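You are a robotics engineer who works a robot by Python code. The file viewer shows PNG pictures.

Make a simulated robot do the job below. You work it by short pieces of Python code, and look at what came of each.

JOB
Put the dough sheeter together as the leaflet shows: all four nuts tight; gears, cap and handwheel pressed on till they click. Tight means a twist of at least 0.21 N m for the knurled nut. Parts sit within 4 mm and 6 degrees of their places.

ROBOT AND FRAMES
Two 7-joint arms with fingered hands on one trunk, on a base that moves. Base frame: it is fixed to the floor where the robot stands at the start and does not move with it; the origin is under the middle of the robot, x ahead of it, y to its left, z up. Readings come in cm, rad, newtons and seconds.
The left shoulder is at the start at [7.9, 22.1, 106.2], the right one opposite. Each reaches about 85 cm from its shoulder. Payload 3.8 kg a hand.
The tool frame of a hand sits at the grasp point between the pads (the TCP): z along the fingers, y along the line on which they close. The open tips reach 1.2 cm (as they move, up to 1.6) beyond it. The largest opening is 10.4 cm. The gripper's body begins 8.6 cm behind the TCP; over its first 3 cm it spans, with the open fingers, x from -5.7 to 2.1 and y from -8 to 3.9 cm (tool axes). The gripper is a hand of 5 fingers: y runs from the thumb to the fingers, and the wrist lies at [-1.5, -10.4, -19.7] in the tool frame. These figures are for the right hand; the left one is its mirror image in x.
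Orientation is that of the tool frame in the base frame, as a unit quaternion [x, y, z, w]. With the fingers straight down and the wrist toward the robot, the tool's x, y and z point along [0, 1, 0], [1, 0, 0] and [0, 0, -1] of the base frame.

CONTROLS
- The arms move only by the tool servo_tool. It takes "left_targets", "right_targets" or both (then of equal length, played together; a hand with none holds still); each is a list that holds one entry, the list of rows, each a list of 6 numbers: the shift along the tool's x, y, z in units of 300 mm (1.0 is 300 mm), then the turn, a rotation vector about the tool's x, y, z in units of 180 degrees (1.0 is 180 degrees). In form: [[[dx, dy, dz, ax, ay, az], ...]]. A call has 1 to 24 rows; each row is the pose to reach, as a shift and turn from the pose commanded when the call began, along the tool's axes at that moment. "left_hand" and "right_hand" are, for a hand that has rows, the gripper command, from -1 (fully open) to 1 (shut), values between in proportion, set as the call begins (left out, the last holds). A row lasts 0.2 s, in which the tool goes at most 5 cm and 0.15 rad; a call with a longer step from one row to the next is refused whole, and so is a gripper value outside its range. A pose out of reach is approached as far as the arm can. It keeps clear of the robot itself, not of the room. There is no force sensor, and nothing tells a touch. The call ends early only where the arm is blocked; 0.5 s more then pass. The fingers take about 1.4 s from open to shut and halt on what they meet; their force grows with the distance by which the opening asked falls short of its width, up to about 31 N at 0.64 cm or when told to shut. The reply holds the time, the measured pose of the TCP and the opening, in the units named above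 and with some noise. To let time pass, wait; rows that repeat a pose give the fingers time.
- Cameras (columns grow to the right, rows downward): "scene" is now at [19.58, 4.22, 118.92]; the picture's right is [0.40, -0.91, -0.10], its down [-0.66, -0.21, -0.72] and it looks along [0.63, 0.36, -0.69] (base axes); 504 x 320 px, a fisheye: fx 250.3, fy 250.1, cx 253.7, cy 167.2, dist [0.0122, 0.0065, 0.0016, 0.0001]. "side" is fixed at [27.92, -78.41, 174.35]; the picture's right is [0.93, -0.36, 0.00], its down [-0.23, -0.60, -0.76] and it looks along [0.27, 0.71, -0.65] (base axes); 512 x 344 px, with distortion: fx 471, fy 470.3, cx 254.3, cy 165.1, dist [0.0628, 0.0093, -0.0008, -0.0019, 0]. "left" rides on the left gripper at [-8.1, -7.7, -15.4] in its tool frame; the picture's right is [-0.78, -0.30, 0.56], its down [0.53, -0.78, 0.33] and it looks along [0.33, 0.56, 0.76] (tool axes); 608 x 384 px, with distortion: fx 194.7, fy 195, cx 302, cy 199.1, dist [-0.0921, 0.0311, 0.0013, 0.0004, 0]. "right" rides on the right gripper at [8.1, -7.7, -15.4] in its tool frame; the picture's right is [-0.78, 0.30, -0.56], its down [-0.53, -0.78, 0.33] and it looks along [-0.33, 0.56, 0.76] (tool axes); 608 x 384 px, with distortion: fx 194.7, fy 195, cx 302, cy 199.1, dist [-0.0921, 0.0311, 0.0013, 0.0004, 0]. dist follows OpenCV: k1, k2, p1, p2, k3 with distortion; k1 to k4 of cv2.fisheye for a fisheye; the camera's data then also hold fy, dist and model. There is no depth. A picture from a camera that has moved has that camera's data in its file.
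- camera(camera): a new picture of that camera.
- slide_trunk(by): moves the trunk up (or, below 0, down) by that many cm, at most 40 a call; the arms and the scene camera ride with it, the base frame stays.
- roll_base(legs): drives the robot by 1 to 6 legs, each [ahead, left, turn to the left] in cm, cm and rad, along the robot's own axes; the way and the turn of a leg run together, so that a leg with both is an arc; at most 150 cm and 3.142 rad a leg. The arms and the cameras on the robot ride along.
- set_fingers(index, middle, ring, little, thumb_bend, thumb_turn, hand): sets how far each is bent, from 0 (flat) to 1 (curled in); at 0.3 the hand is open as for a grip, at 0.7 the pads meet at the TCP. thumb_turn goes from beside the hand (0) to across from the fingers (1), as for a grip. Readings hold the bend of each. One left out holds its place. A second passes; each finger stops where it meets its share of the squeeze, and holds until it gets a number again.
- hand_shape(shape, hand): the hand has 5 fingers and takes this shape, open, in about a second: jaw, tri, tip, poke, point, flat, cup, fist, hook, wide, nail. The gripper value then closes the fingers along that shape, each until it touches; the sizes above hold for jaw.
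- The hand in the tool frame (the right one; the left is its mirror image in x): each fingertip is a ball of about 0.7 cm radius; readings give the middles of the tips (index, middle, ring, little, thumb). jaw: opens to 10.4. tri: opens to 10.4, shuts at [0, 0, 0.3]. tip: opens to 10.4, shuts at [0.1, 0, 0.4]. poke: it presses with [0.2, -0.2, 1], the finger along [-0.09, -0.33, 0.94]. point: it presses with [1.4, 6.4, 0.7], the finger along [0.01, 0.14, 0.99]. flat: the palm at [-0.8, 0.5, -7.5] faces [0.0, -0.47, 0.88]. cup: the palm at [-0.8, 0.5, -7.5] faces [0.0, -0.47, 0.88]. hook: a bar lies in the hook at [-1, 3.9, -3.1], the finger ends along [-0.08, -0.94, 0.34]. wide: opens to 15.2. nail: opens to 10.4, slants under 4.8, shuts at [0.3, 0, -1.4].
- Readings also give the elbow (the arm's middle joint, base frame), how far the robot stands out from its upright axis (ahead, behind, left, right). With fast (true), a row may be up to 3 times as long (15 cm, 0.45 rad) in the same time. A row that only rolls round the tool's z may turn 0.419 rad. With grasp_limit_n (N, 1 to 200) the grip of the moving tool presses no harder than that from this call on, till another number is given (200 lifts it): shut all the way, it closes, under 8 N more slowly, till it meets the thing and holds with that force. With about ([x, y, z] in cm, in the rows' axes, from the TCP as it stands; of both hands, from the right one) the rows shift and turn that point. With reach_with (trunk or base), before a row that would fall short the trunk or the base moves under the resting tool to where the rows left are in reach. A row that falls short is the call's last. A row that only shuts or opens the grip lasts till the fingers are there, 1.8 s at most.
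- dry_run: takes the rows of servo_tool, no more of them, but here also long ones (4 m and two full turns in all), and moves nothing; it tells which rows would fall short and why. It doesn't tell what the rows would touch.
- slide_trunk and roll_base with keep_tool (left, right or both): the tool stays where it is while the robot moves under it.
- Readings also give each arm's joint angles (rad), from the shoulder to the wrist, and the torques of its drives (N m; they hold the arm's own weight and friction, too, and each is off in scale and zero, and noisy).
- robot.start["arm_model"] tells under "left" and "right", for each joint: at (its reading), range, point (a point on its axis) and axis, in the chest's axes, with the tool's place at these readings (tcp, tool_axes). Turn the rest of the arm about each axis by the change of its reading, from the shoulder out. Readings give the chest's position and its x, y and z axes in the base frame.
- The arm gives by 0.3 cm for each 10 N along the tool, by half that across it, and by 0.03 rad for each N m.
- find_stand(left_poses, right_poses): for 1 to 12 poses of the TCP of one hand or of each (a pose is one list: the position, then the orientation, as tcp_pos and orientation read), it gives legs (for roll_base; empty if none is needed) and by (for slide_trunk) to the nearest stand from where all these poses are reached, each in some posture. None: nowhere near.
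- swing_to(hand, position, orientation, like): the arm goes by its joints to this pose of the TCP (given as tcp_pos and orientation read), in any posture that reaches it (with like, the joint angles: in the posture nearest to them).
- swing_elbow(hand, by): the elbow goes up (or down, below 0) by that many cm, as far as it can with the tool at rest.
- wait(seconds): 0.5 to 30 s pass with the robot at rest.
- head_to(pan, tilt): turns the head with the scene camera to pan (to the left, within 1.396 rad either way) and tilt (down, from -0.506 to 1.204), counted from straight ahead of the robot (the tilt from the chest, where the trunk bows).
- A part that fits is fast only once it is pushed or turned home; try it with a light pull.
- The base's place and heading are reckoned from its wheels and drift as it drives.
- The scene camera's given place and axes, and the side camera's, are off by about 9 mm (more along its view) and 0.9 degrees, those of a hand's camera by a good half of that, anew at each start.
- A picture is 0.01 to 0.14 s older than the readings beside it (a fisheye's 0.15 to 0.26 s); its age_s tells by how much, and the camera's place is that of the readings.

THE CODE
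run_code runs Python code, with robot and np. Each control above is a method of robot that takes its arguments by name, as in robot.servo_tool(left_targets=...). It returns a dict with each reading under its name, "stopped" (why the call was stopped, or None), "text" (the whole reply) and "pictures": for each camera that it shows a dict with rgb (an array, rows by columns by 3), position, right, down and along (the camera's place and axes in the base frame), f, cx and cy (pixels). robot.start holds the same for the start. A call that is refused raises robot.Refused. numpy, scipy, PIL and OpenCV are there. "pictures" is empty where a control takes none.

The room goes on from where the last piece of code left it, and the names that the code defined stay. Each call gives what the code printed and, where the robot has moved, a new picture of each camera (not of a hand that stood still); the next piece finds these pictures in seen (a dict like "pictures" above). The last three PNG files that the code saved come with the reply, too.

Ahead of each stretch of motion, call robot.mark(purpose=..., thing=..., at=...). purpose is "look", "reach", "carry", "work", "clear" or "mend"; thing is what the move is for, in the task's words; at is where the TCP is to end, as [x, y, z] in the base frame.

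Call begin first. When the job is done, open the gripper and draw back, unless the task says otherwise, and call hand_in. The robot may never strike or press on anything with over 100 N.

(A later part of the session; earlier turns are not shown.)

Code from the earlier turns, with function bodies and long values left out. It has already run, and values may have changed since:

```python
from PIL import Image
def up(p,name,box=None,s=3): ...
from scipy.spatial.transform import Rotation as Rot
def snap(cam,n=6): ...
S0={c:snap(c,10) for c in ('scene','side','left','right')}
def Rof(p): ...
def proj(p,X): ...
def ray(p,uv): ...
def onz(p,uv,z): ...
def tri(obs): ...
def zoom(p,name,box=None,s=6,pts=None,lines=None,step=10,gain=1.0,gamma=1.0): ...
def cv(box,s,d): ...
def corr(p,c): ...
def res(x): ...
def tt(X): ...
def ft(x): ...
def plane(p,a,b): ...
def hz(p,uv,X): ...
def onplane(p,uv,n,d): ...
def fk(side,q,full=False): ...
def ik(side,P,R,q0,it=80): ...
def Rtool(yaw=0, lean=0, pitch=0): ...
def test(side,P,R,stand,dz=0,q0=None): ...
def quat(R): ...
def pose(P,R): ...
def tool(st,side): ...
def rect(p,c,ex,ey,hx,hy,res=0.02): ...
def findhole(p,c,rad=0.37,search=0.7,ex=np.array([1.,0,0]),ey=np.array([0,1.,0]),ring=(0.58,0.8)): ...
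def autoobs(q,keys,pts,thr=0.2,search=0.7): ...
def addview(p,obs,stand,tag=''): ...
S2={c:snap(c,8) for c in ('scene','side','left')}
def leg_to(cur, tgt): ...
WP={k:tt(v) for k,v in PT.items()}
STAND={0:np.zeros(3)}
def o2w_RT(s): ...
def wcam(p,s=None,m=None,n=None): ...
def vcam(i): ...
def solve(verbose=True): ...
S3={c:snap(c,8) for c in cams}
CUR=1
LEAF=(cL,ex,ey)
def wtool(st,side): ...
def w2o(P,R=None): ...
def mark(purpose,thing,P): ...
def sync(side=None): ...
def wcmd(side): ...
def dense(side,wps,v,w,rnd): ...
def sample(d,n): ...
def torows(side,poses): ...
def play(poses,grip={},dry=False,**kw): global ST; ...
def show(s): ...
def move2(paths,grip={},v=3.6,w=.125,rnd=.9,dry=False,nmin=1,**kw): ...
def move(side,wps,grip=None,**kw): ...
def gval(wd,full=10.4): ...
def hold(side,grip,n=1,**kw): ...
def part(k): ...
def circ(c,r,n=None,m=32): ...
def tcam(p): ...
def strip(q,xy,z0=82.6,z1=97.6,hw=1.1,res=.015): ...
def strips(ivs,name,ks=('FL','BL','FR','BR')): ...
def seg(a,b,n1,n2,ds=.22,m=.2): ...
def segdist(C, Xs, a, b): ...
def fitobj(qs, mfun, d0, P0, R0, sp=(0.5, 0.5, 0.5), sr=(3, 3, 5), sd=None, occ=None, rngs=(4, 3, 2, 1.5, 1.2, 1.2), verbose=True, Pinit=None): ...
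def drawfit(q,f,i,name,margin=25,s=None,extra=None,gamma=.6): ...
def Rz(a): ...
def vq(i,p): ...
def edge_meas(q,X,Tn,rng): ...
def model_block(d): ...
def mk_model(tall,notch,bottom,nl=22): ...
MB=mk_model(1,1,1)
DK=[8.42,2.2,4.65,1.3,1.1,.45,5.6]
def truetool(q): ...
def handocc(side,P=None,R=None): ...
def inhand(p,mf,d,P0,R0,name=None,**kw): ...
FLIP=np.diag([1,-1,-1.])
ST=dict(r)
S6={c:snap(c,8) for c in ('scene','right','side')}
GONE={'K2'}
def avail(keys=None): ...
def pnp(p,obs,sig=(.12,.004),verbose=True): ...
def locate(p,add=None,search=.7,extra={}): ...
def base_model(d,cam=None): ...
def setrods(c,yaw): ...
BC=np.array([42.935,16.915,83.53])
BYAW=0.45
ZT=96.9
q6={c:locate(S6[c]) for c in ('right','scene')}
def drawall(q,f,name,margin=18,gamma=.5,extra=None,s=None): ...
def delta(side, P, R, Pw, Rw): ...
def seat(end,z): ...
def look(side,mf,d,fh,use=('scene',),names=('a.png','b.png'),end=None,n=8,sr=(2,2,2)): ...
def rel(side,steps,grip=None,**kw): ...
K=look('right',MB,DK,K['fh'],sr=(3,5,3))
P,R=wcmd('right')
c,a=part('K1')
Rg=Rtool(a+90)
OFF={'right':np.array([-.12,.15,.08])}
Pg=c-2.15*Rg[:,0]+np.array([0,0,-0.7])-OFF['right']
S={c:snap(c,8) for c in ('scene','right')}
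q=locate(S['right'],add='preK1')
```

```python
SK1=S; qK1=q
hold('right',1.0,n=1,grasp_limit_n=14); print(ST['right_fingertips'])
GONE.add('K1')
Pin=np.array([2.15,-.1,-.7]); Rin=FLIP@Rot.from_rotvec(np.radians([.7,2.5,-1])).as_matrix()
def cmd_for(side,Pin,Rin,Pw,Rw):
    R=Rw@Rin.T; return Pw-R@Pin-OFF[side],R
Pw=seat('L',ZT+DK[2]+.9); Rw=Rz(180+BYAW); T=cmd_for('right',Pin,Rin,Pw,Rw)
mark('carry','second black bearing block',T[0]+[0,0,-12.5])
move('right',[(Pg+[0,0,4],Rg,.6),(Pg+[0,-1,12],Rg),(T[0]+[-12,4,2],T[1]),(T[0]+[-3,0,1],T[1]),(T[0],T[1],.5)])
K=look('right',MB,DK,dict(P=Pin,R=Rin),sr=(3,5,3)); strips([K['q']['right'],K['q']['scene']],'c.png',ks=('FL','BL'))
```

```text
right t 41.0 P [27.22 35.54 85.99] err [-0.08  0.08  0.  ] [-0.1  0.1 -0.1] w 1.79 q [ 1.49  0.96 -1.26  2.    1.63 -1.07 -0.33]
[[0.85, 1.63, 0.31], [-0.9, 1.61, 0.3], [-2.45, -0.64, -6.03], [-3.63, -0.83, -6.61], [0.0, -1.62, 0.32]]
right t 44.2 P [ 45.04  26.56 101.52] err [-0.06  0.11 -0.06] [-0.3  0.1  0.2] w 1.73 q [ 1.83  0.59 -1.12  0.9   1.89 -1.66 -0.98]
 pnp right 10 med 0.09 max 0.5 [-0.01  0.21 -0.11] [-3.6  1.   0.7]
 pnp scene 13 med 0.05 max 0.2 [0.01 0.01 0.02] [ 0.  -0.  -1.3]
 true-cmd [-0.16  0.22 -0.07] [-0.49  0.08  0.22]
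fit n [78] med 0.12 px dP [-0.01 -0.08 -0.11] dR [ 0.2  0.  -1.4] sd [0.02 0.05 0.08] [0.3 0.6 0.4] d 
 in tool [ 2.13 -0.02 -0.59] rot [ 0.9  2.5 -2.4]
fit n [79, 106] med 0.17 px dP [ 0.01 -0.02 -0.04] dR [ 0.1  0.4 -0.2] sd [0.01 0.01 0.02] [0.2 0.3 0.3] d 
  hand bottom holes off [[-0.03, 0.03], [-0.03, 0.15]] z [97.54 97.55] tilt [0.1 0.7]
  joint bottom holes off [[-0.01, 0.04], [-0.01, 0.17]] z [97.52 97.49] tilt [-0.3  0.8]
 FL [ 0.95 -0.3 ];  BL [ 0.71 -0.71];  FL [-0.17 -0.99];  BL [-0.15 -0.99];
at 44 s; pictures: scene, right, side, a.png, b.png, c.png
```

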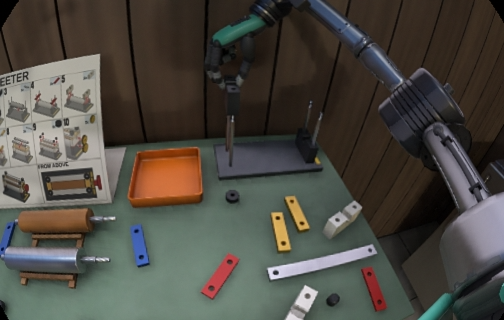

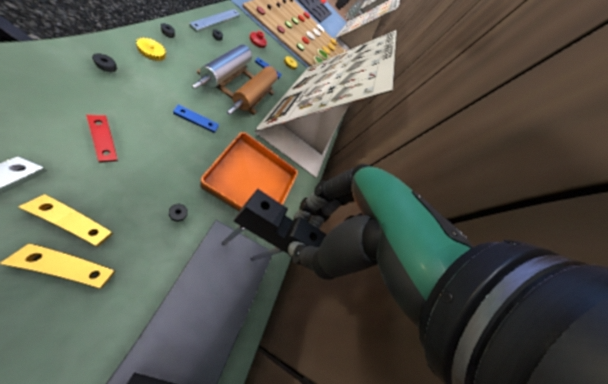

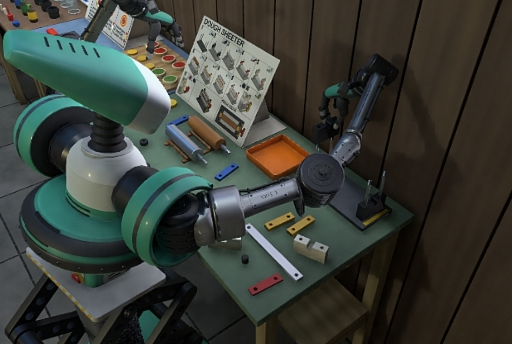

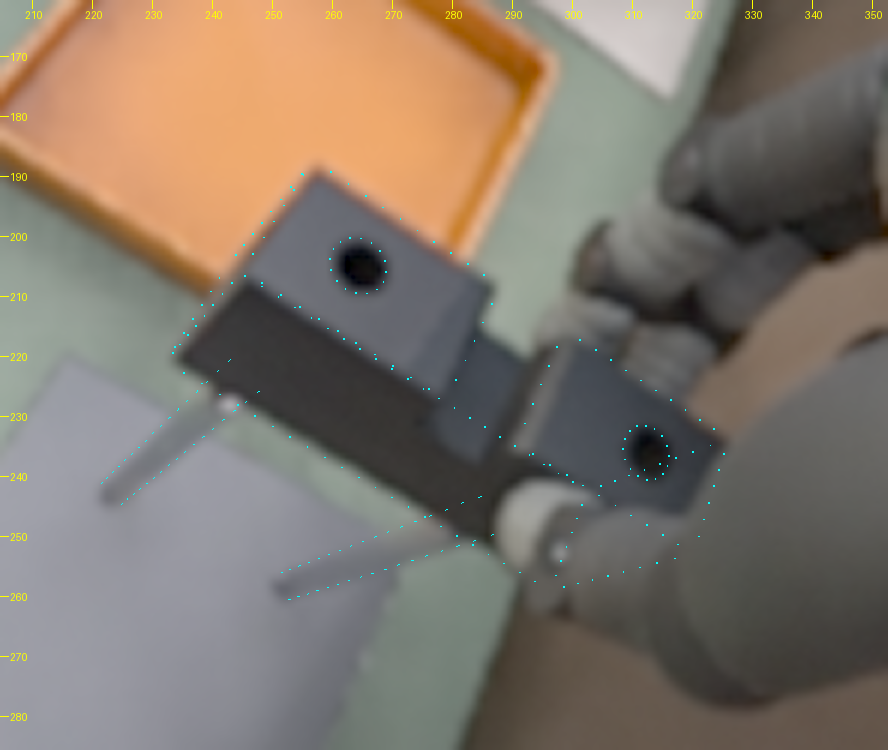

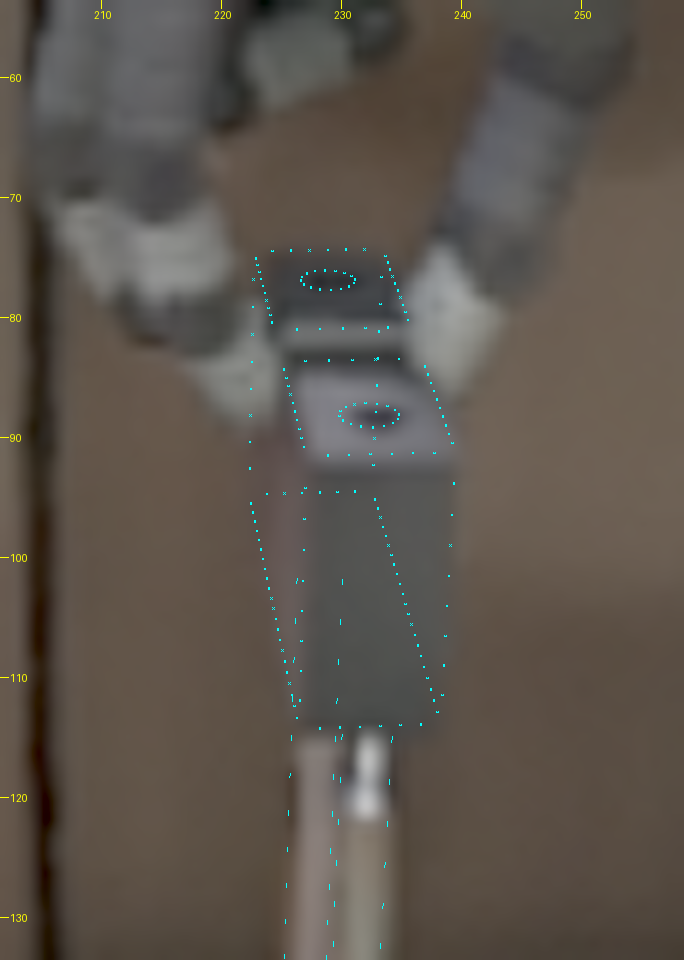

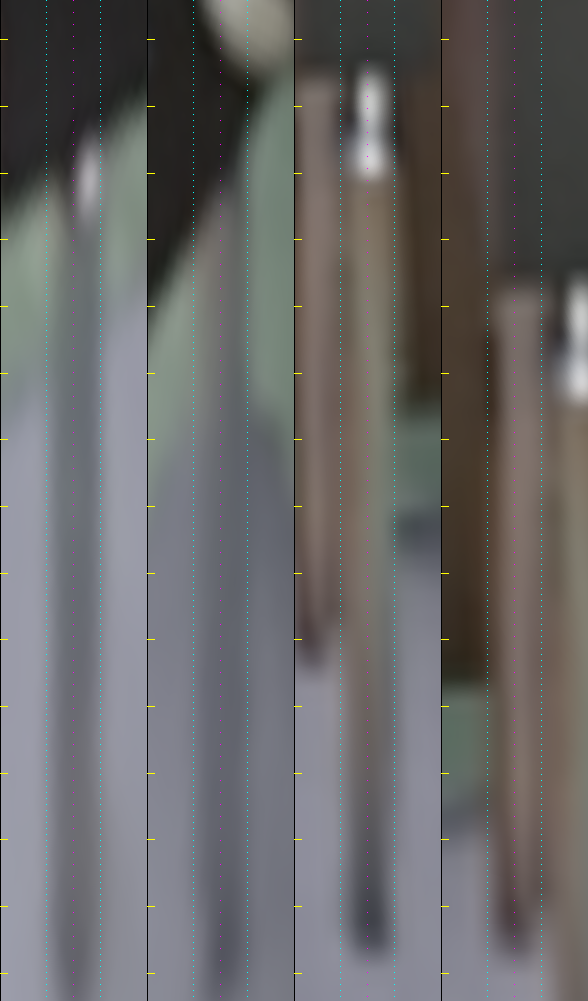

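```python
DB=[24.38,11.77,0,0,0]
def fitbase(qs,occ=None,verbose=False):
    f=fitobj(qs,base_model,DB,BC,Rz(BYAW),sp=(.3,.3,.01),sr=(.02,.02,1),rngs=(2,1.5,1.2,1,1),occ=occ,verbose=verbose)
    return f['P'].round(2),round(np.degrees(Rot.from_matrix(f['R']).as_rotvec()[2]),2),[len(k) for k in f['k']]
print('before scene',fitbase([q6['scene']]),'right',fitbase([q6['right']]))
print('now scene',fitbase([K['q']['scene']]),'right',fitbase([K['q']['right']]))
sd=snap('side',6); print('side before',fitbase([locate(S6['side'])]),'now',fitbase([locate(sd)]))
def leafview(q,name,c=(0,0),hx=22,hy=16,res=.03):
    Image.fromarray(np.clip(rect(q,LEAF[0]+c[0]*LEAF[1]+c[1]*LEAF[2],LEAF[1],LEAF[2],hx,hy,res)[0]*1.2,0,255).astype(np.uint8)).save(name)
leafview(qK1,'a.png'); zoom(SK1['right'],'b.png',(245,20,365,150),9,gamma=.7)
```

```text
before scene (array([42.91, 16.93, 83.53]), np.float64(0.54), [124]) right (array([43.02, 16.94, 83.53]), np.float64(0.17), [91])
now scene (array([42.9 , 16.9 , 83.53]), np.float64(0.54), [115]) right (array([43.05, 16.95, 83.53]), np.float64(0.52), [86])
 pnp side 7 med 0.10 max 0.4 [ 0. -0. -0.] [-0. -0. -0.]
 pnp side 13 med 0.08 max 0.4 [ 0. -0. -0.] [-0. -0. -0.]
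side before (array([42.82, 17.03, 83.53]), np.float64(0.49), [111]) now (array([42.86, 17.01, 83.53]), np.float64(0.11), [102])
at 44 s; pictures: a.png, b.png
```

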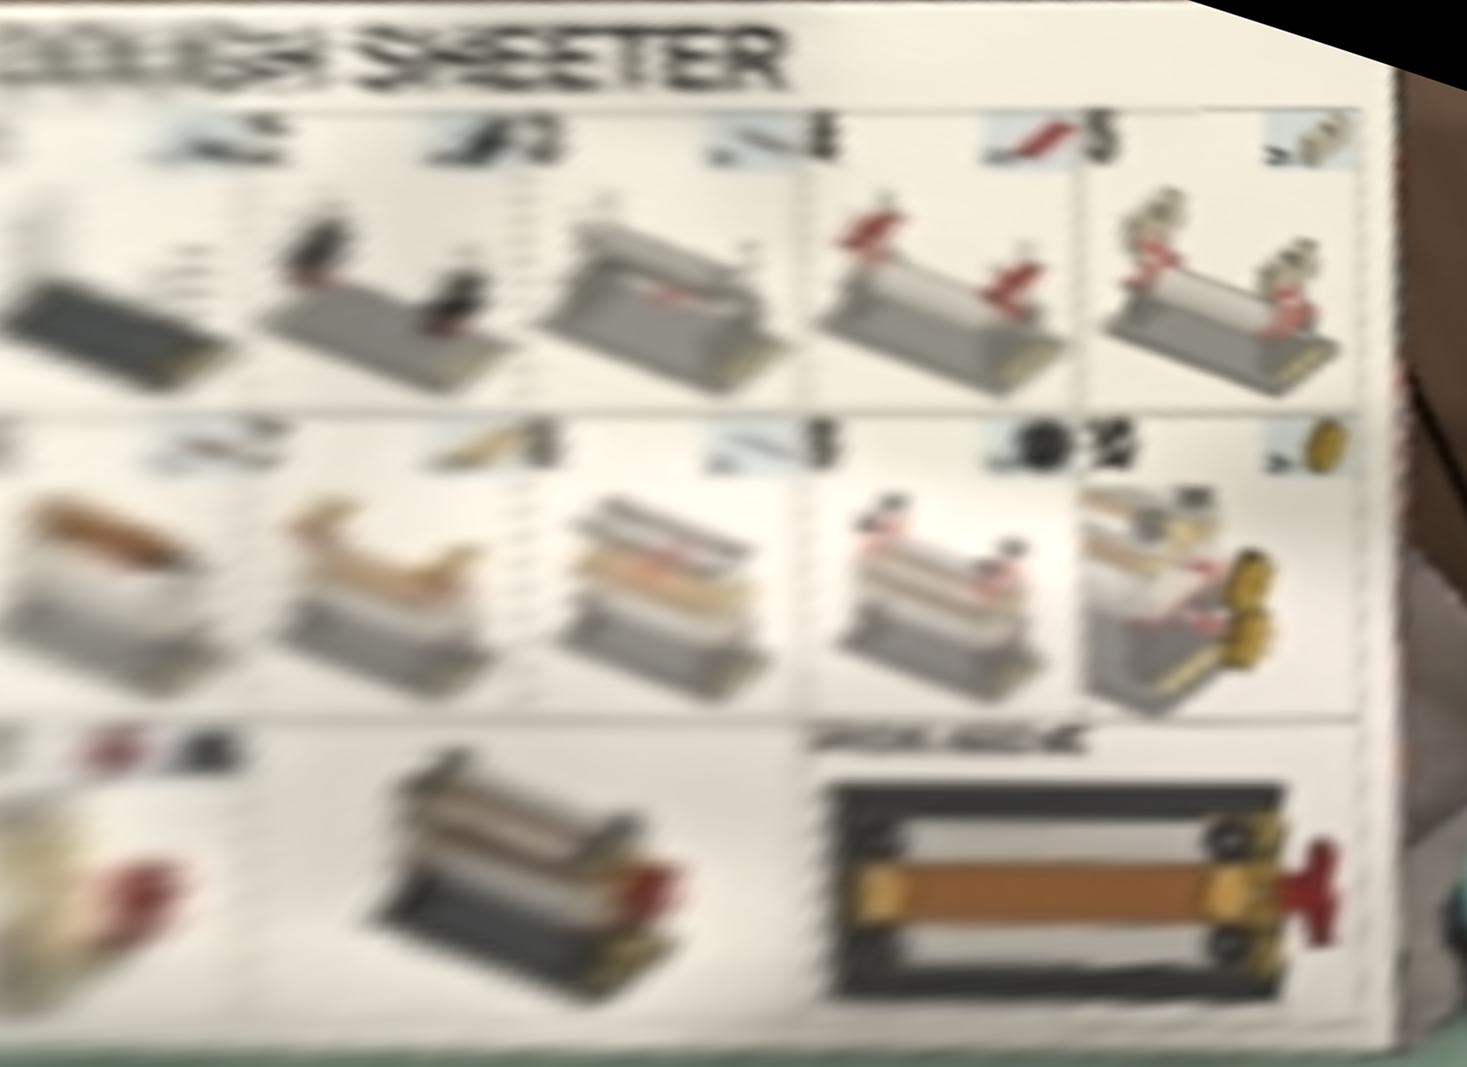

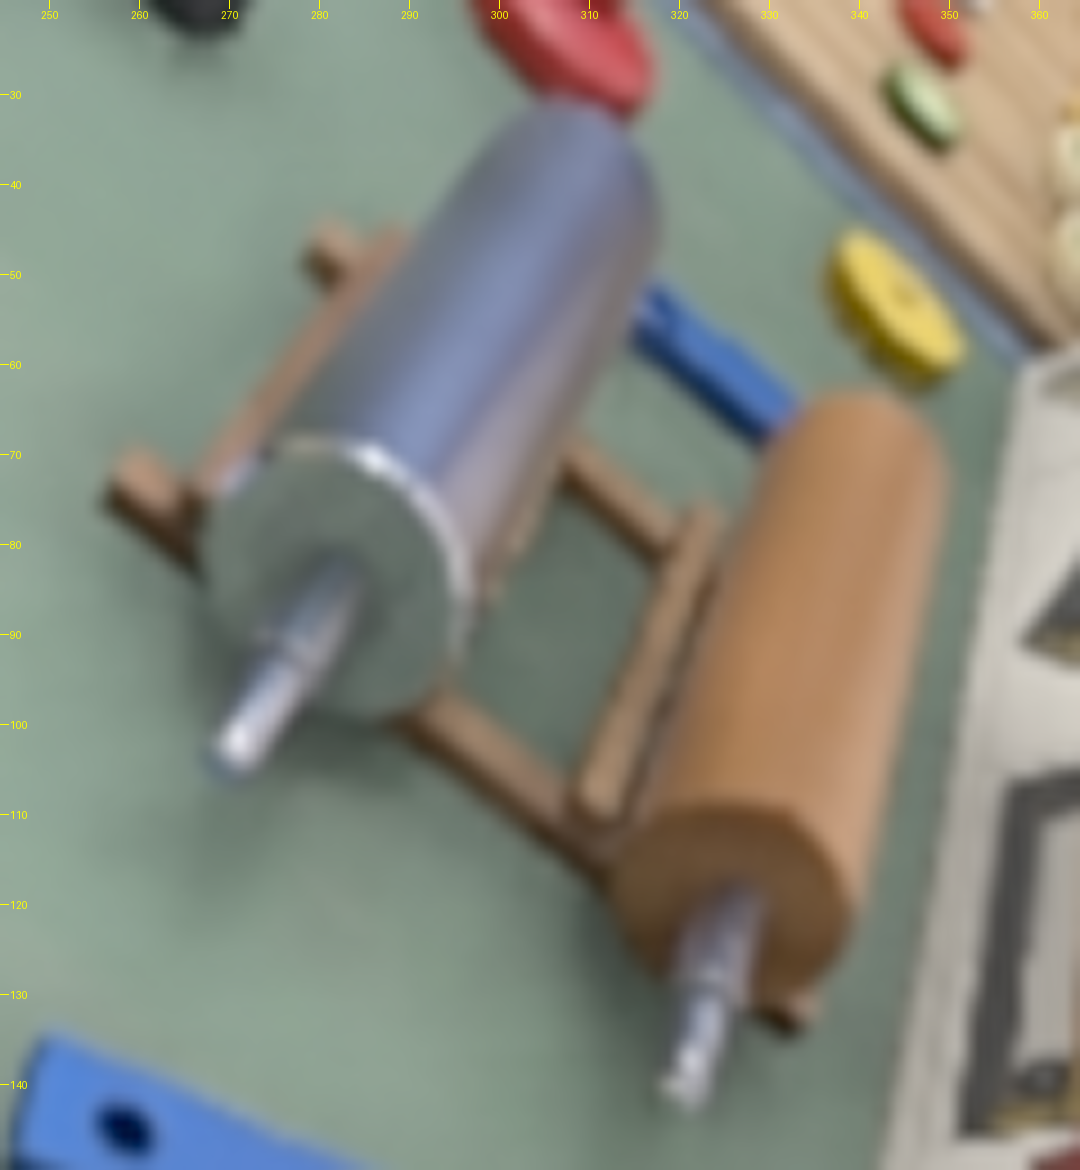

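```python
def avgpose(a,b): return (a['P']+b['P'])/2,Rot.from_matrix([a['R'],b['R']]).mean().as_matrix()
def thread(side,K,Pw,Rw,depths):
    P,R=avgpose(K['f1'],K['f']); Pw=np.array(Pw,float); Pw[2]=P[2]
    T=delta(side,P,R,Pw,Rw); print(' corr',(T[0]-wcmd(side)[0]).round(2),np.degrees(Rot.from_matrix(T[1]@wcmd(side)[1].T).as_rotvec()).round(1))
    return play({side:[(T[0]+[0,0,-d],T[1]) for d in depths]})
thread('right',K,seat('L',0)+[.05,-.03,0],Rz(180+BYAW),[0,.15,.4,.65,.9,1.2,1.5])
print(ST['right_joint torques'])
K=look('right',MB,DK,K['fh'],sr=(3,5,3))
```

```text
corr [ 0.08 -0.13 -0.01] [0.7 0.1 1.3]
right t 45.9 P [45.17 26.5  99.93] err [-0.01  0.19 -0.14] [-0.1  0.2 -0.1] w 1.73 q [ 1.8   0.6  -1.1   0.9   1.9  -1.65 -1.01]
[20.75, 0.74, 8.15, 1.54, 1.0, 0.44, 0.03]
 pnp right 7 med 0.09 max 0.5 [0.02 0.09 0.05] [-1.1  2.  -0. ]
 pnp scene 13 med 0.04 max 0.2 [-0.02 -0.02  0.05] [ 0.4  0.2 -1.1]
 true-cmd [-0.11  0.27 -0.06] [-0.11  0.15 -0.05]
fit n [81] med 0.11 px dP [-0.   -0.01 -0.02] dR [ 0.3 -0.3  0.4] sd [0.02 0.05 0.08] [0.3 0.6 0.4] d 
 in tool [ 2.13 -0.01 -0.57] rot [ 1.2  2.2 -2.1]
fit n [81, 99] med 0.15 px dP [0.02 0.06 0.1 ] dR [-0.3  0.4 -0.2] sd [0.01 0.02 0.02] [0.2 0.4 0.3] d 
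  hand bottom holes off [[0.06, 0.05], [0.06, 0.03]] z [96.01 96.06] tilt [ 0.6 -0.1]
  joint bottom holes off [[0.07, 0.0], [0.07, -0.0]] z [96.12 96.15] tilt [ 0.2 -0.3]
at 46 s; pictures: scene, right, side, a.png, b.png
```

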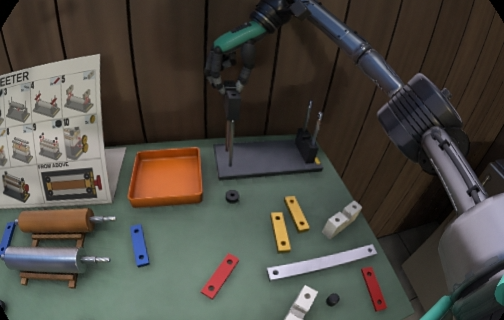

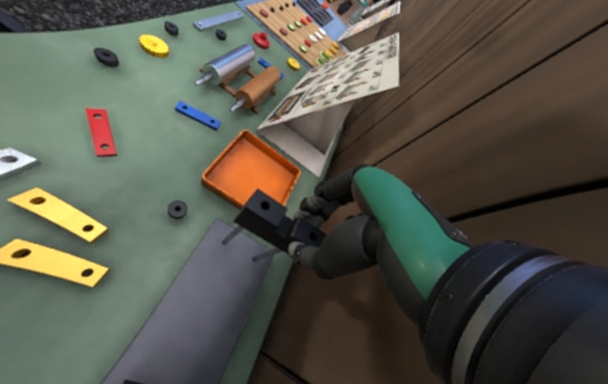

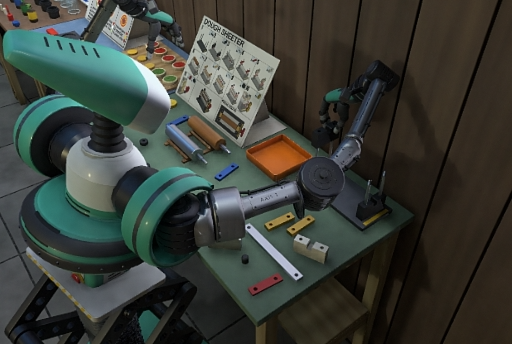

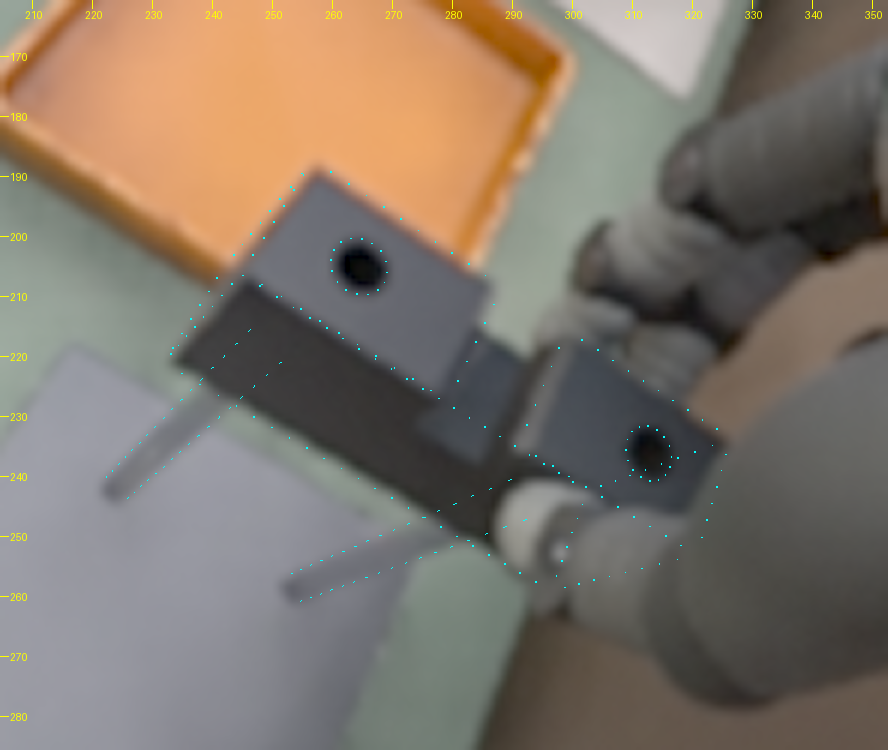

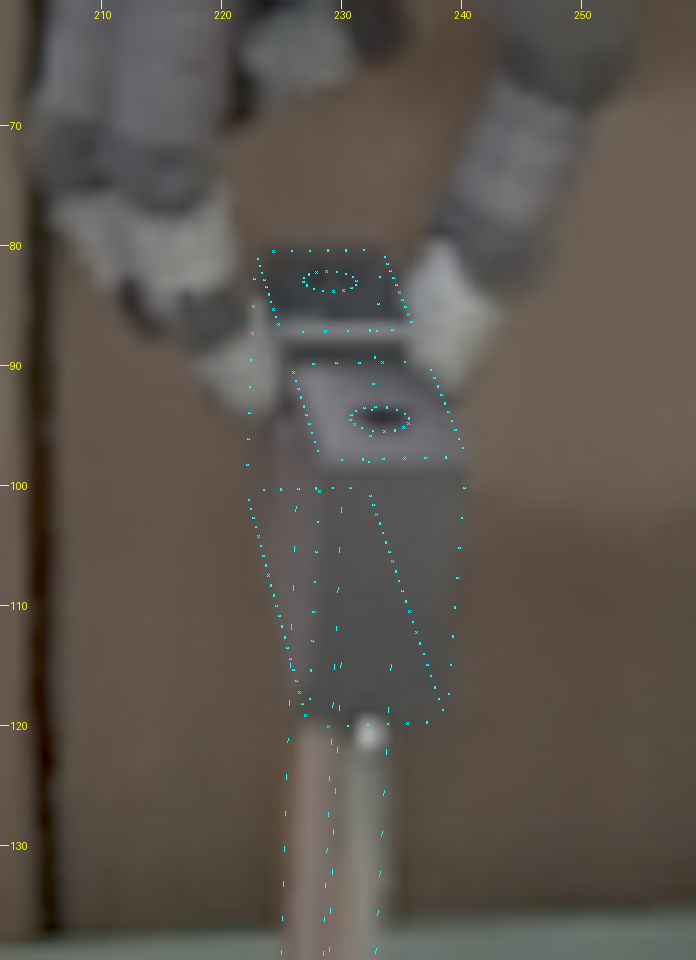

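```python
def fitobj(qs,mfun,d0,P0,R0,sp=(.5,.5,.5),sr=(3,3,5),sd=None,occ=None,rngs=(4,3,2,1.5,1.2,1.2),verbose=True,Pinit=None):
    d0=np.array(d0,float); sd=np.zeros(len(d0)) if sd is None else np.array(sd,float); fr=np.where(sd>0)[0]
    x=np.zeros(6+len(fr)); sig=np.r_[sp,np.radians(sr),sd[fr]]
    if Pinit is not None: x[:3]=R0.T@(Pinit[0]-P0); x[3:6]=Rot.from_matrix(R0.T@Pinit[1]).as_rotvec()
    vd=getattr(mfun,'vd',False)
    def un(x):
        d=d0.copy(); d[fr]+=x[6:]; return P0+R0@x[:3],R0@Rot.from_rotvec(x[3:6]).as_matrix(),d
    def mods(P,R,d):
        if vd: return [mfun(d,R.T@(q['position']-P)) for q in qs]
        E=mfun(d); return [E]*len(qs)
    for rng in rngs:
        P,R,d=un(x); Ms=[]
        for q,E in zip(qs,mods(P,R,d)):
            X=P+E[:,:3]@R.T; v=q['position']-X; v/=np.linalg.norm(v,axis=1)[:,None]
            vis=np.maximum((v*(E[:,6:9]@R.T)).sum(1),(v*(E[:,9:12]@R.T)).sum(1))>.08
            for a,b,rad in (occ or []): vis&=segdist(q['position'],X,np.array(a,float),np.array(b,float))>rad
            tg,n,ok,w=edge_meas(q,X,E[:,3:6]@R.T,rng); k=np.where(vis&ok)[0]; Ms.append((k,tg[k],n[k],w[k]))
        def res(x):
            P,R,d=un(x)
            return np.concatenate([((proj(q,P+E[k,:3]@R.T)-tg)*n).sum(1)*np.sqrt(w)/.45 for q,E,(k,tg,n,w) in zip(qs,mods(P,R,d),Ms)])
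        for it in range(3):
            r=res(x); J=np.stack([(res(x+1e-4*e)-r)/1e-4 for e in np.eye(len(x))],1)
            w=1/(1+(r/(rng*.55))**2); H=J.T@(J*w[:,None])+np.diag(1/sig**2); x=x-np.linalg.solve(H,J.T@(w*r)+x/sig**2)
    P,R,d=un(x); r=res(x); S=np.sqrt(np.diag(np.linalg.inv(H)))
    if verbose: print('fit n',[len(m[0]) for m in Ms],'med %.2f px'%(np.median(np.abs(r))*.45),'dP',x[:3].round(2),'dR',np.degrees(x[3:6]).round(1),'sd',S[:3].round(2),np.degrees(S[3:6]).round(1),'d',d.round(2) if len(fr) else '')
    Xs=[P+E[:,:3]@R.T for E in mods(P,R,d)]
    return dict(P=P,R=R,d=d,X=Xs[0],Xs=Xs,k=[m[0] for m in Ms],tg=[m[1] for m in Ms])
def drawfit(q,f,i,name,margin=25,s=None,extra=None,gamma=.6,all=False):
    X=f['Xs'][i] if 'Xs' in f else f['X']
    uv=proj(q,X) if all or not len(f['k'][i]) else proj(q,X[f['k'][i]]); lo=uv.min(0)-margin; hi=uv.max(0)+margin
    s=s or max(2,int(min(14,1000/max(hi-lo))))
    L=[[u-.06,u+.06] for u in uv]+[[u+[.06,-.06],u-[.06,-.06]] for u in uv]+(extra or [])
    return zoom(q,name,(lo[0],lo[1],hi[0],hi[1]),s,lines=L,gamma=gamma)
def lathe(segs,circs,C):
    # axis z. segs: (r,z0,z1,n); circs: (r,z,facing,n,side visible)
    E=[]; dist=np.hypot(C[0],C[1]); a0=np.arctan2(C[1],C[0])
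    for r,z0,z1,n in segs:
        for sg in (-1,1):
            a=a0+sg*np.arccos(min(r/max(dist,1e-3),.999)); z=np.linspace(z0,z1,n+2)[1:-1]; X=np.stack([0*z+r*np.cos(a),0*z+r*np.sin(a),z],1); v=C-X; v/=np.linalg.norm(v,axis=1)[:,None]; v*=(dist>r*1.3)
            E.append(np.hstack([X,np.tile([0,0,1.],(n,1)),v,v]))
    for r,z,fc,n,sv in circs:
        a=np.arange(n)*2*np.pi/n; o=0*a
        E.append(np.stack([r*np.cos(a),r*np.sin(a),o+z,-np.sin(a),np.cos(a),o,o,o,o+fc,sv*np.cos(a),sv*np.sin(a),o],1))
    return np.vstack(E)
def MROLL(d,C):
    # z points to the long end; origin body centre
    r,L,rj,lj,rs,ls,ll=d; h=L/2
    return lathe([(r,-h,h,26),(rj,h+1,h+lj,4),(rs,h+lj,h+ls-.4,6),(rj,-h-ll,-h-1,3)],[(r,h,1,36,1),(r,-h,-1,36,1),(rs,h+ls,0,10,1),(rj,-h-ll,0,10,1)],C)
MROLL.vd=True
RR0=np.array([[1,0,0],[0,0,1],[0,-1,0.]]).T   # z -> -v
qL=locate(snap('left',8)); qS=locate(S6['scene'])
qs=[qL,vq(2,S0['left']),vq(0,S0['scene']),vq(10,S3['left']),locate(S6['right']),K['q']['right'],qK1,locate(S2['side'] if False else sd)]
qs=[qL,vq(0,S0['scene']),vq(10,S3['left']),K['q']['right'],qK1]
print(WP['stip'],WP['wtip'])
d0=[2.1,16.4,.55,2.6,.4,5.3,2.0]
fw=fitobj(qs,MROLL,d0,np.array([27.0,63.1,85.0]),RR0,sr=(1,2,.01),sd=[.2,.4,.1,0,.1,.5,.5],rngs=(5,4,3,2,1.5,1.2)); print(fw['P'],fw['R'][:,2])
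fs=fitobj(qs,MROLL,fw['d'],np.array([18.6,63.1,85.0]),RR0,sr=(1,2,.01),sd=[.2,.4,.1,0,.1,.5,.5],rngs=(5,4,3,2,1.5,1.2)); print(fs['P'],fs['R'][:,2])
drawfit(qL,fs,0,'a.png',extra=[[u-.1,u+.1] for u in proj(qL,fw['Xs'][0])],margin=35); drawfit(qs[1],fs,1,'b.png',extra=[[u-.1,u+.1] for u in proj(qs[1],fw['Xs'][1])])
def chestw():
    A,t=o2w_RT(STAND[CUR]); return A@np.array(ST['chest position'])+t,A@np.array(ST['chest axes']).T
def here(side,P,R,q0=None):
    pc,Rc=chestw(); q,ep,er,pt=ik(side,Rc.T@(np.array(P)-pc),Rc.T@R,ST[side+'_joint angles'] if q0 is None else q0)
    print(side,np.round(P,1),'err',round(ep,1),round(er,2),'d',round(np.linalg.norm(pt[5]-pt[1])),q.round(2),'elbow',(pc+Rc@pt[3]).round(0)); return q
print(chestw()[0],wtool(ST,'left')[0])
for P in ((18.6,63,85),(18.6,63,100),(27,63,85),(43,17,88)): here('right',P,Rtool(0)); here('left',P,Rtool(0))
```

```text
pnp left 8 med 0.05 max 0.3 [ 0.03 -0.04 -0.13] [-0.7  1.2  1.5]
 pnp scene 13 med 0.04 max 0.1 [ 0.03  0.01 -0.05] [-0.1  0.8 -1.1]
 pnp right 14 med 0.11 max 0.5 [-0.02 -0.05  0.08] [-1.8 -1.1 -1. ]
 pnp side 13 med 0.08 max 0.4 [ 0. -0. -0.] [-0. -0. -0.]
[18.238 49.601 85.054] [26.56  49.673 85.132]
fit n [120, 114, 117, 109, 125] med 0.33 px dP [-0.56  0.09  0.11] dR [0.4 0.8 0. ] sd [0.01 0.02 0.01] [0.1 0.1 0. ] d [ 2.01 16.15  0.36  2.6   0.22  5.19  2.4 ]
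[26.44  62.99  85.093] [ 0.013 -1.    -0.007]
fit n [115, 108, 117, 124, 99] med 0.32 px dP [-0.13 -0.1   0.11] dR [-1.  0. -0.] sd [0.01 0.02 0.01] [0.1 0.1 0. ] d [ 1.83 16.11  0.05  2.6   0.02  5.06  2.66]
[18.468 62.991 84.897] [ 0.    -1.     0.017]
[-17.276  34.653 108.33 ] [ 20.1    71.919 112.3  ]
right [18.6 63.  85. ] err 0.0 0.0 d 51 [ 1.88 -0.27 -1.71  1.43  1.06 -1.64  1.91] elbow [ 16.  30. 109.]
left [18.6 63.  85. ] err 0.0 0.0 d 27 [ 0.8   1.32 -0.64  2.43  0.92 -1.25  0.84] elbow [-17.  86. 101.]
right [ 18.6  63.  100. ] err 0.0 0.0 d 52 [ 2.3  -0.26 -1.63  1.35  1.45 -1.64  1.78] elbow [ 12.  29. 120.]
left [ 18.6  63.  100. ] err 0.0 0.0 d 30 [ 1.61  1.3  -0.92  2.34  1.38 -1.5   0.81] elbow [-13.  86. 107.]
right [27 63 85] err 0.0 0.0 d 54 [ 1.78 -0.23 -1.63  1.22  0.93 -1.57  1.67] elbow [ 16.  29. 107.]
left [27 63 85] err 0.0 0.0 d 35 [ 1.12  1.07 -0.9   2.13  0.9  -1.29  0.74] elbow [-9. 84. 99.]
right [43 17 88] err 0.0 0.0 d 42 [ 1.55  1.15 -1.27  1.87  0.98 -1.28  0.96] elbow [ 10.  -8. 105.]
left [43 17 88] err 20.0 0.28 d 62 [ 1.78 -0.4  -1.48  0.35  0.96 -1.17  0.92] elbow [ 10.  48. 107.]
at 46 s; pictures: a.png, b.png
```

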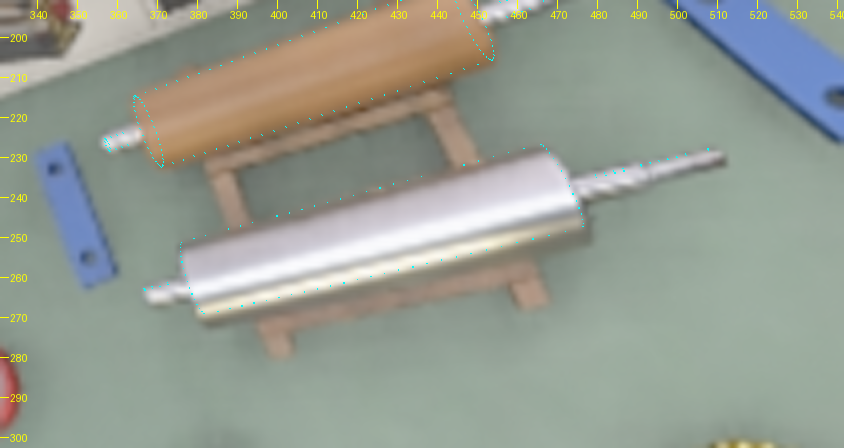

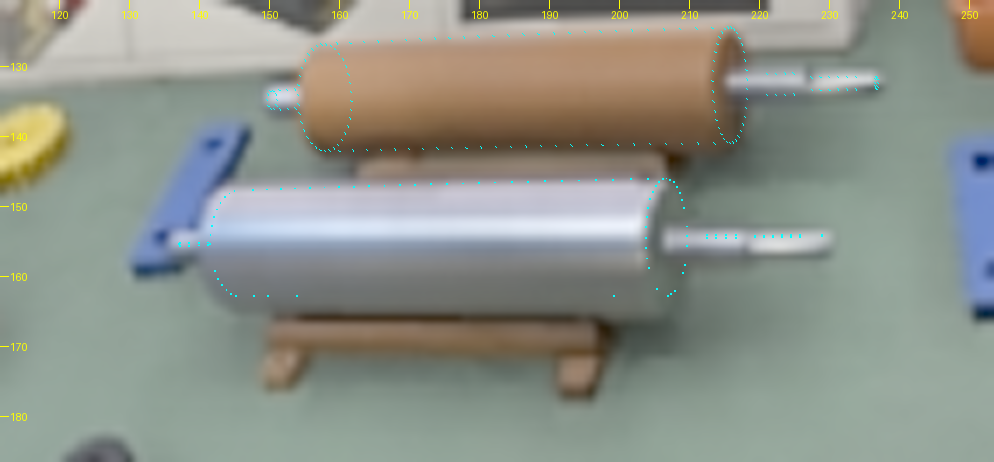

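```python
P,R=wcmd('right'); move('right',[(np.r_[P[:2]+[0,-.02],89.2],R)],v=1.5)
P,R=wcmd('right'); mark('clear','second black bearing block',P+[0,0,11])
hold('right',gval(4.0))
Pg=np.array([18.2,62.85,85.3])-OFF['right']; Rg=Rtool(0)
sync('left'); Pl,Rl=wcmd('left')
pr=[(P+[0,0,10.5],R),((34,33,102),Rtool(60)),((22,52,98),Rtool(15)),(Pg+[0,0,8],Rg),(Pg+[0,0,4],Rg,.6)]
pl=[((22,92,106),Rtool(8),.6)]
move2({'right':pr,'left':pl},dry=True)
mark('reach','steel roller',Pg)
move2({'right':pr,'left':pl},{'right':gval(6.0)})
S={c:snap(c,8) for c in ('scene','right','left')}; q={c:locate(S[c]) for c in S}
Pt,Rtt=truetool(q['right']); print(Pt,Pt-wcmd('right')[0],ST['right_fingertips'])
DR=[2.05,16.2,.5,2.6,.38,5.2,2.4]
fs=fitobj([q['right']],MROLL,DR,np.array([18.2,63.0,85.08]),RR0,sp=(.2,.03,.1),sr=(.2,1,.01),occ=handocc('right',Pt,Rtt),rngs=(3,2,1.5,1.2)); print(fs['P'])
drawfit(q['right'],fs,0,'a.png',all=True); leafview(q['left'],'b.png')
```

```text
right t 48.2 P [45.17 26.43 89.24] err [-0.    0.13  0.04] [-0.1  0.3 -0.1] w 1.72 q [ 1.6   0.66 -1.12  1.    1.88 -1.49 -1.09]
right t 49.6 P [45.21 26.45 89.2 ] err [0.03 0.15 0.  ] [ 0.   0.2 -0.1] w 3.89 q [ 1.6   0.66 -1.12  1.    1.88 -1.48 -1.09]
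every row is in reach
left fingertips at the last pose, as now bent (base frame): [[51.2, 71.3, 105.8], [50.6, 72.9, 105.7], [50.0, 74.5, 106.1], [49.1, 75.7, 108.0], [40.3, 67.1, 105.8]]
right fingertips at the last pose, as now bent (base frame): [[52.2, 41.9, 88.8], [52.7, 40.1, 88.8], [50.0, 37.7, 95.0], [50.2, 36.5, 95.6], [47.1, 39.6, 88.9]]
right t 54.5 P [18.26 62.64 89.16] err [-0.06 -0.06 -0.06] [-0.3 -0.   0.1] w 5.93 q [ 1.92 -0.26 -1.62  1.45  1.09 -1.72  1.87]
left t 54.5 P [ 21.98  91.95 106.12] err [-0.02 -0.05  0.12] [ 0.1 -0.3  0. ] w 10.38 q [ 1.4   1.32 -0.52  1.52  1.39 -1.57  0.02]
 pnp scene 10 med 0.07 max 0.7 [-0.   -0.02 -0.03] [ 0.7 -0.4 -0.9]
 pnp right 4 med 0.10 max 0.7 [ 0.09 -0.02 -0.07] [-4.  -0.6 -0.8]
 pnp left 3 med 0.13 max 0.3 [ 0.   -0.07  0.01] [-3.2 -0.9  3.4]
[18.347 62.582 89.029] [ 0.027 -0.118 -0.191] [[0.83, 3.72, 0.41], [-0.92, 3.59, 0.39], [-2.49, -0.66, -5.55], [-3.58, -0.81, -6.19], [0.02, -3.85, 0.3]]
fit n [56] med 0.18 px dP [-0.28 -0.01  0.06] dR [ 0.   0.3 -0. ] sd [0.02 0.03 0.01] [0.2 0.2 0. ] d 
[17.923 62.942 85.074]
at 54 s; pictures: scene, right, left, side, a.png, b.png
```

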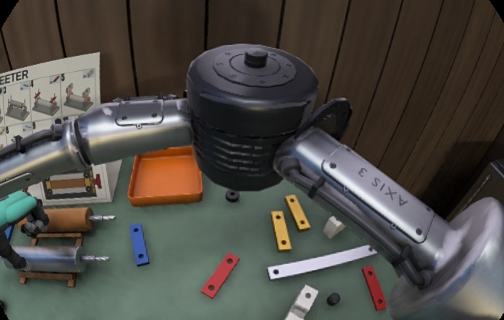

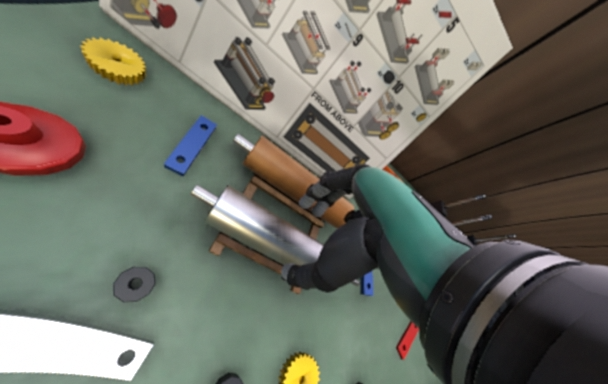

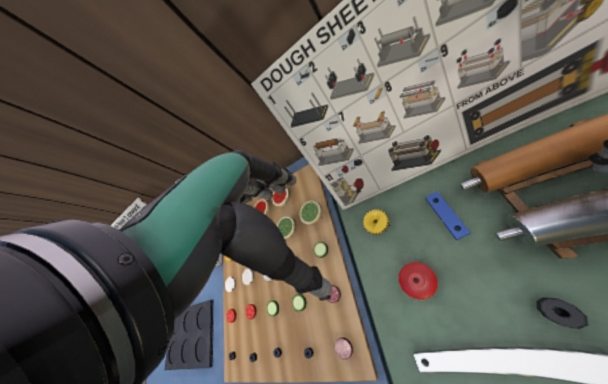

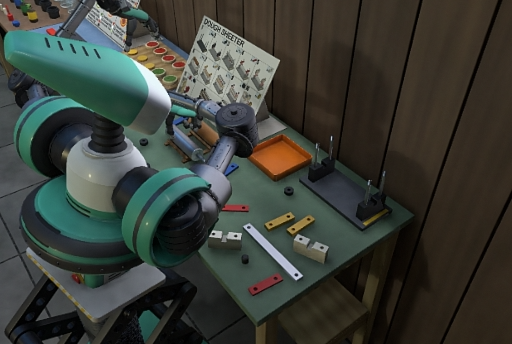

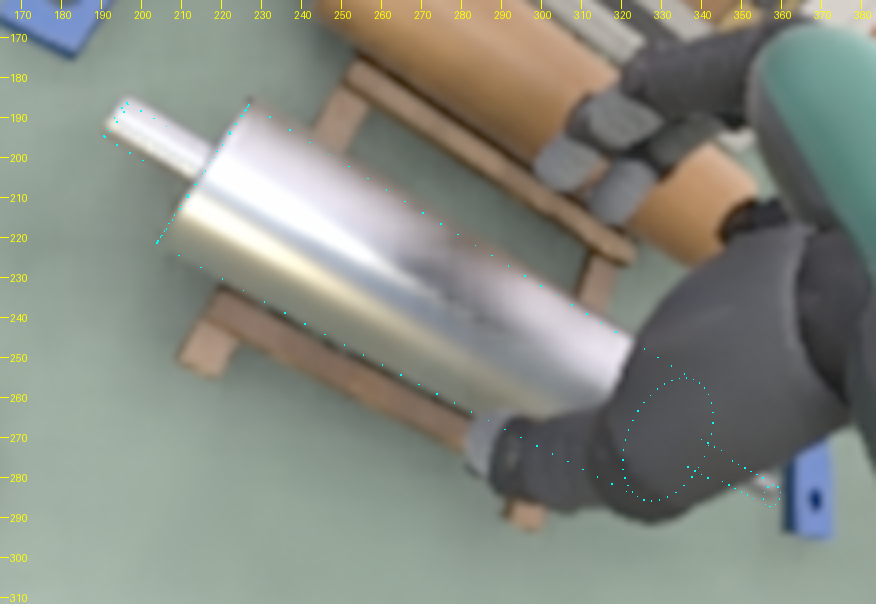

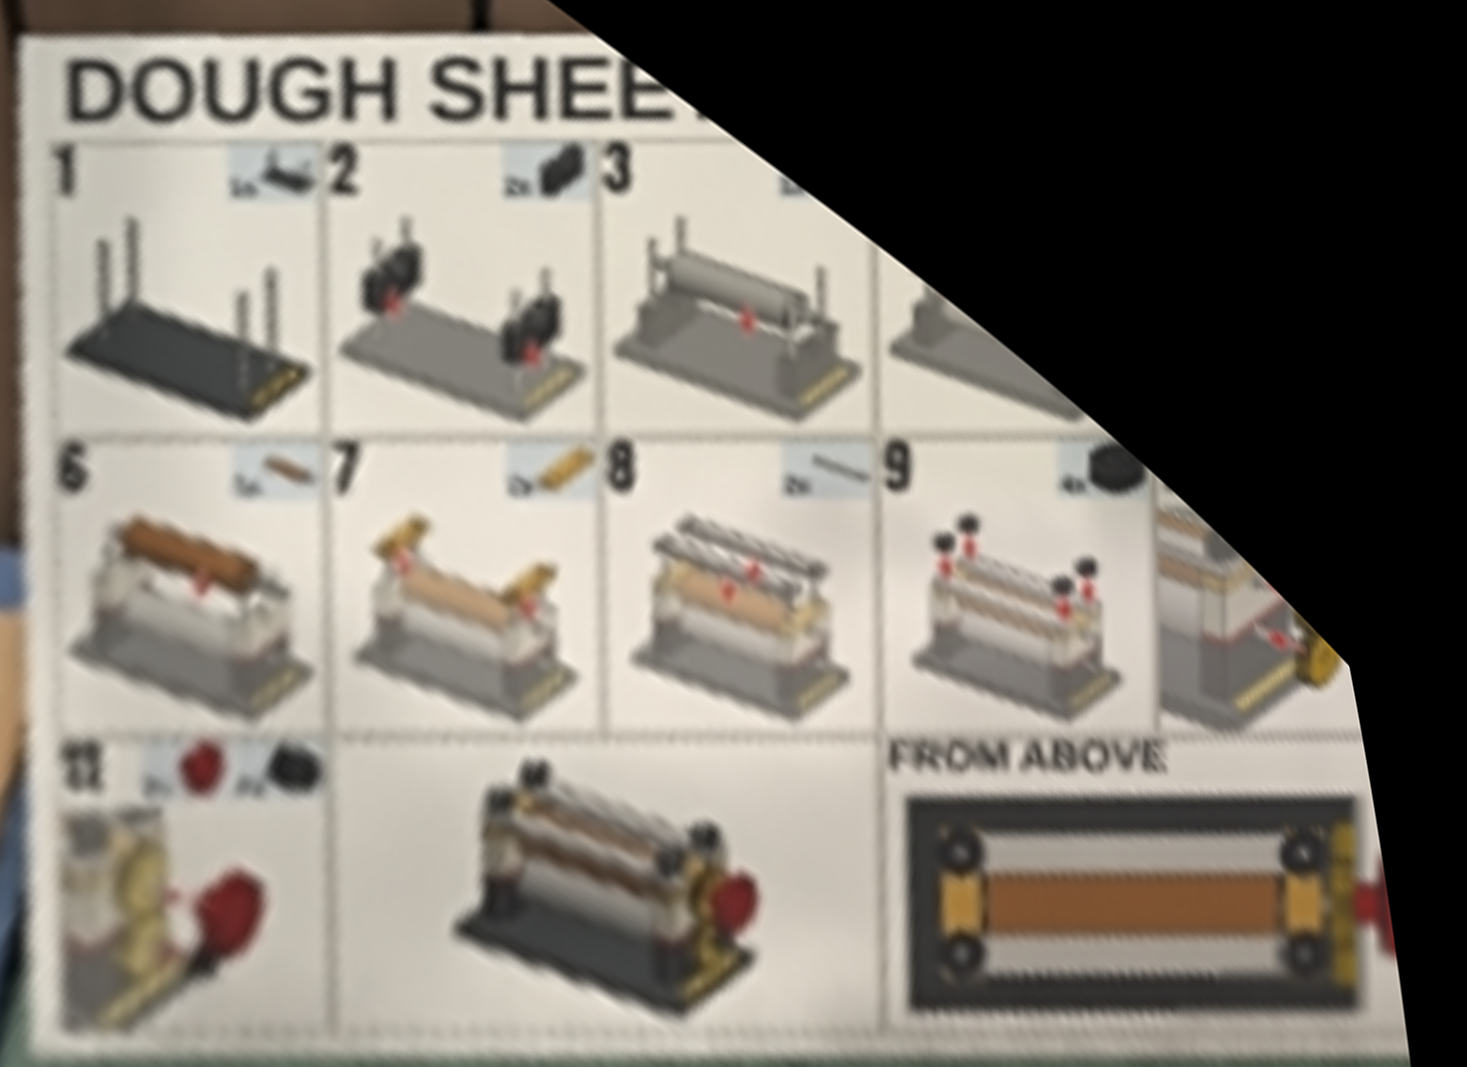

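```python
SL1=S; qL1=q
for c in ('right','left'): addview(S[c],autoobs(q[c],avail(),WP,search=.4,thr=.28),CUR,'roller')
P,R=wcmd('right'); Pg=P+[-.35,.22,-3.8]
move('right',[(Pg,R)],v=1.4)
hold('right',1.0,grasp_limit_n=26); print(ST['right_fingertips'],ST['right_joint torques'])
mark('carry','steel roller',(BC[0],BC[1],87.8))
move('right',[(Pg+[0,0,2.0],R)],v=1.0); print(ST['right_fingertips'],ST['right_joint torques'])
s=snap('right',8); RIN=np.array([[0,1,0],[0,0,-1],[-1,0,0.]]).T
fh=inhand(s,MROLL,DR,(.2,0,.1),RIN,'a.png',sp=(.3,.2,.3),sr=(3,3,.01)); print(fh['R'][:,2])
```

```text
right t 56.1 P [17.85 62.93 85.39] err [-0.12  0.01 -0.03] [-0.2  0.1  0.2] w 5.93 q [ 1.8  -0.27 -1.64  1.44  0.97 -1.72  1.88]
right t 58.5 P [17.91 62.94 85.37] err [-0.06  0.02 -0.05] [-0.2  0.   0.1] w 3.44 q [ 1.8  -0.27 -1.64  1.44  0.97 -1.72  1.88]
[[0.78, 2.62, 0.37], [-0.86, 2.64, 0.45], [-2.5, -0.59, -6.52], [-3.73, -0.6, -6.95], [0.11, -2.55, 0.27]] [15.51, 0.34, 9.39, -0.45, -0.45, -0.39, -0.05]
right t 59.8 P [17.84 62.84 87.45] err [-0.13 -0.08  0.03] [-0.2  0.1  0.2] w 3.39 q [ 1.83 -0.27 -1.6   1.44  0.99 -1.75  1.86]
[[0.78, 2.62, 0.37], [-0.87, 2.64, 0.42], [-2.46, -0.51, -6.48], [-3.72, -0.53, -7.08], [0.11, -2.55, 0.27]] [17.26, 1.02, 10.83, -1.27, -1.08, -0.47, -0.05]
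fit n [54] med 0.17 px dP [-0.36  0.05  0.14] dR [0.3 0.4 0. ] sd [0.03 0.05 0.01] [0.3 0.1 0. ] d 
 in tool [ 0.06 -0.36  0.05] rot [ 69.7 -69.2 -68.9]
[-1.     0.007  0.005]
at 60 s; pictures: scene, right, side, a.png
```

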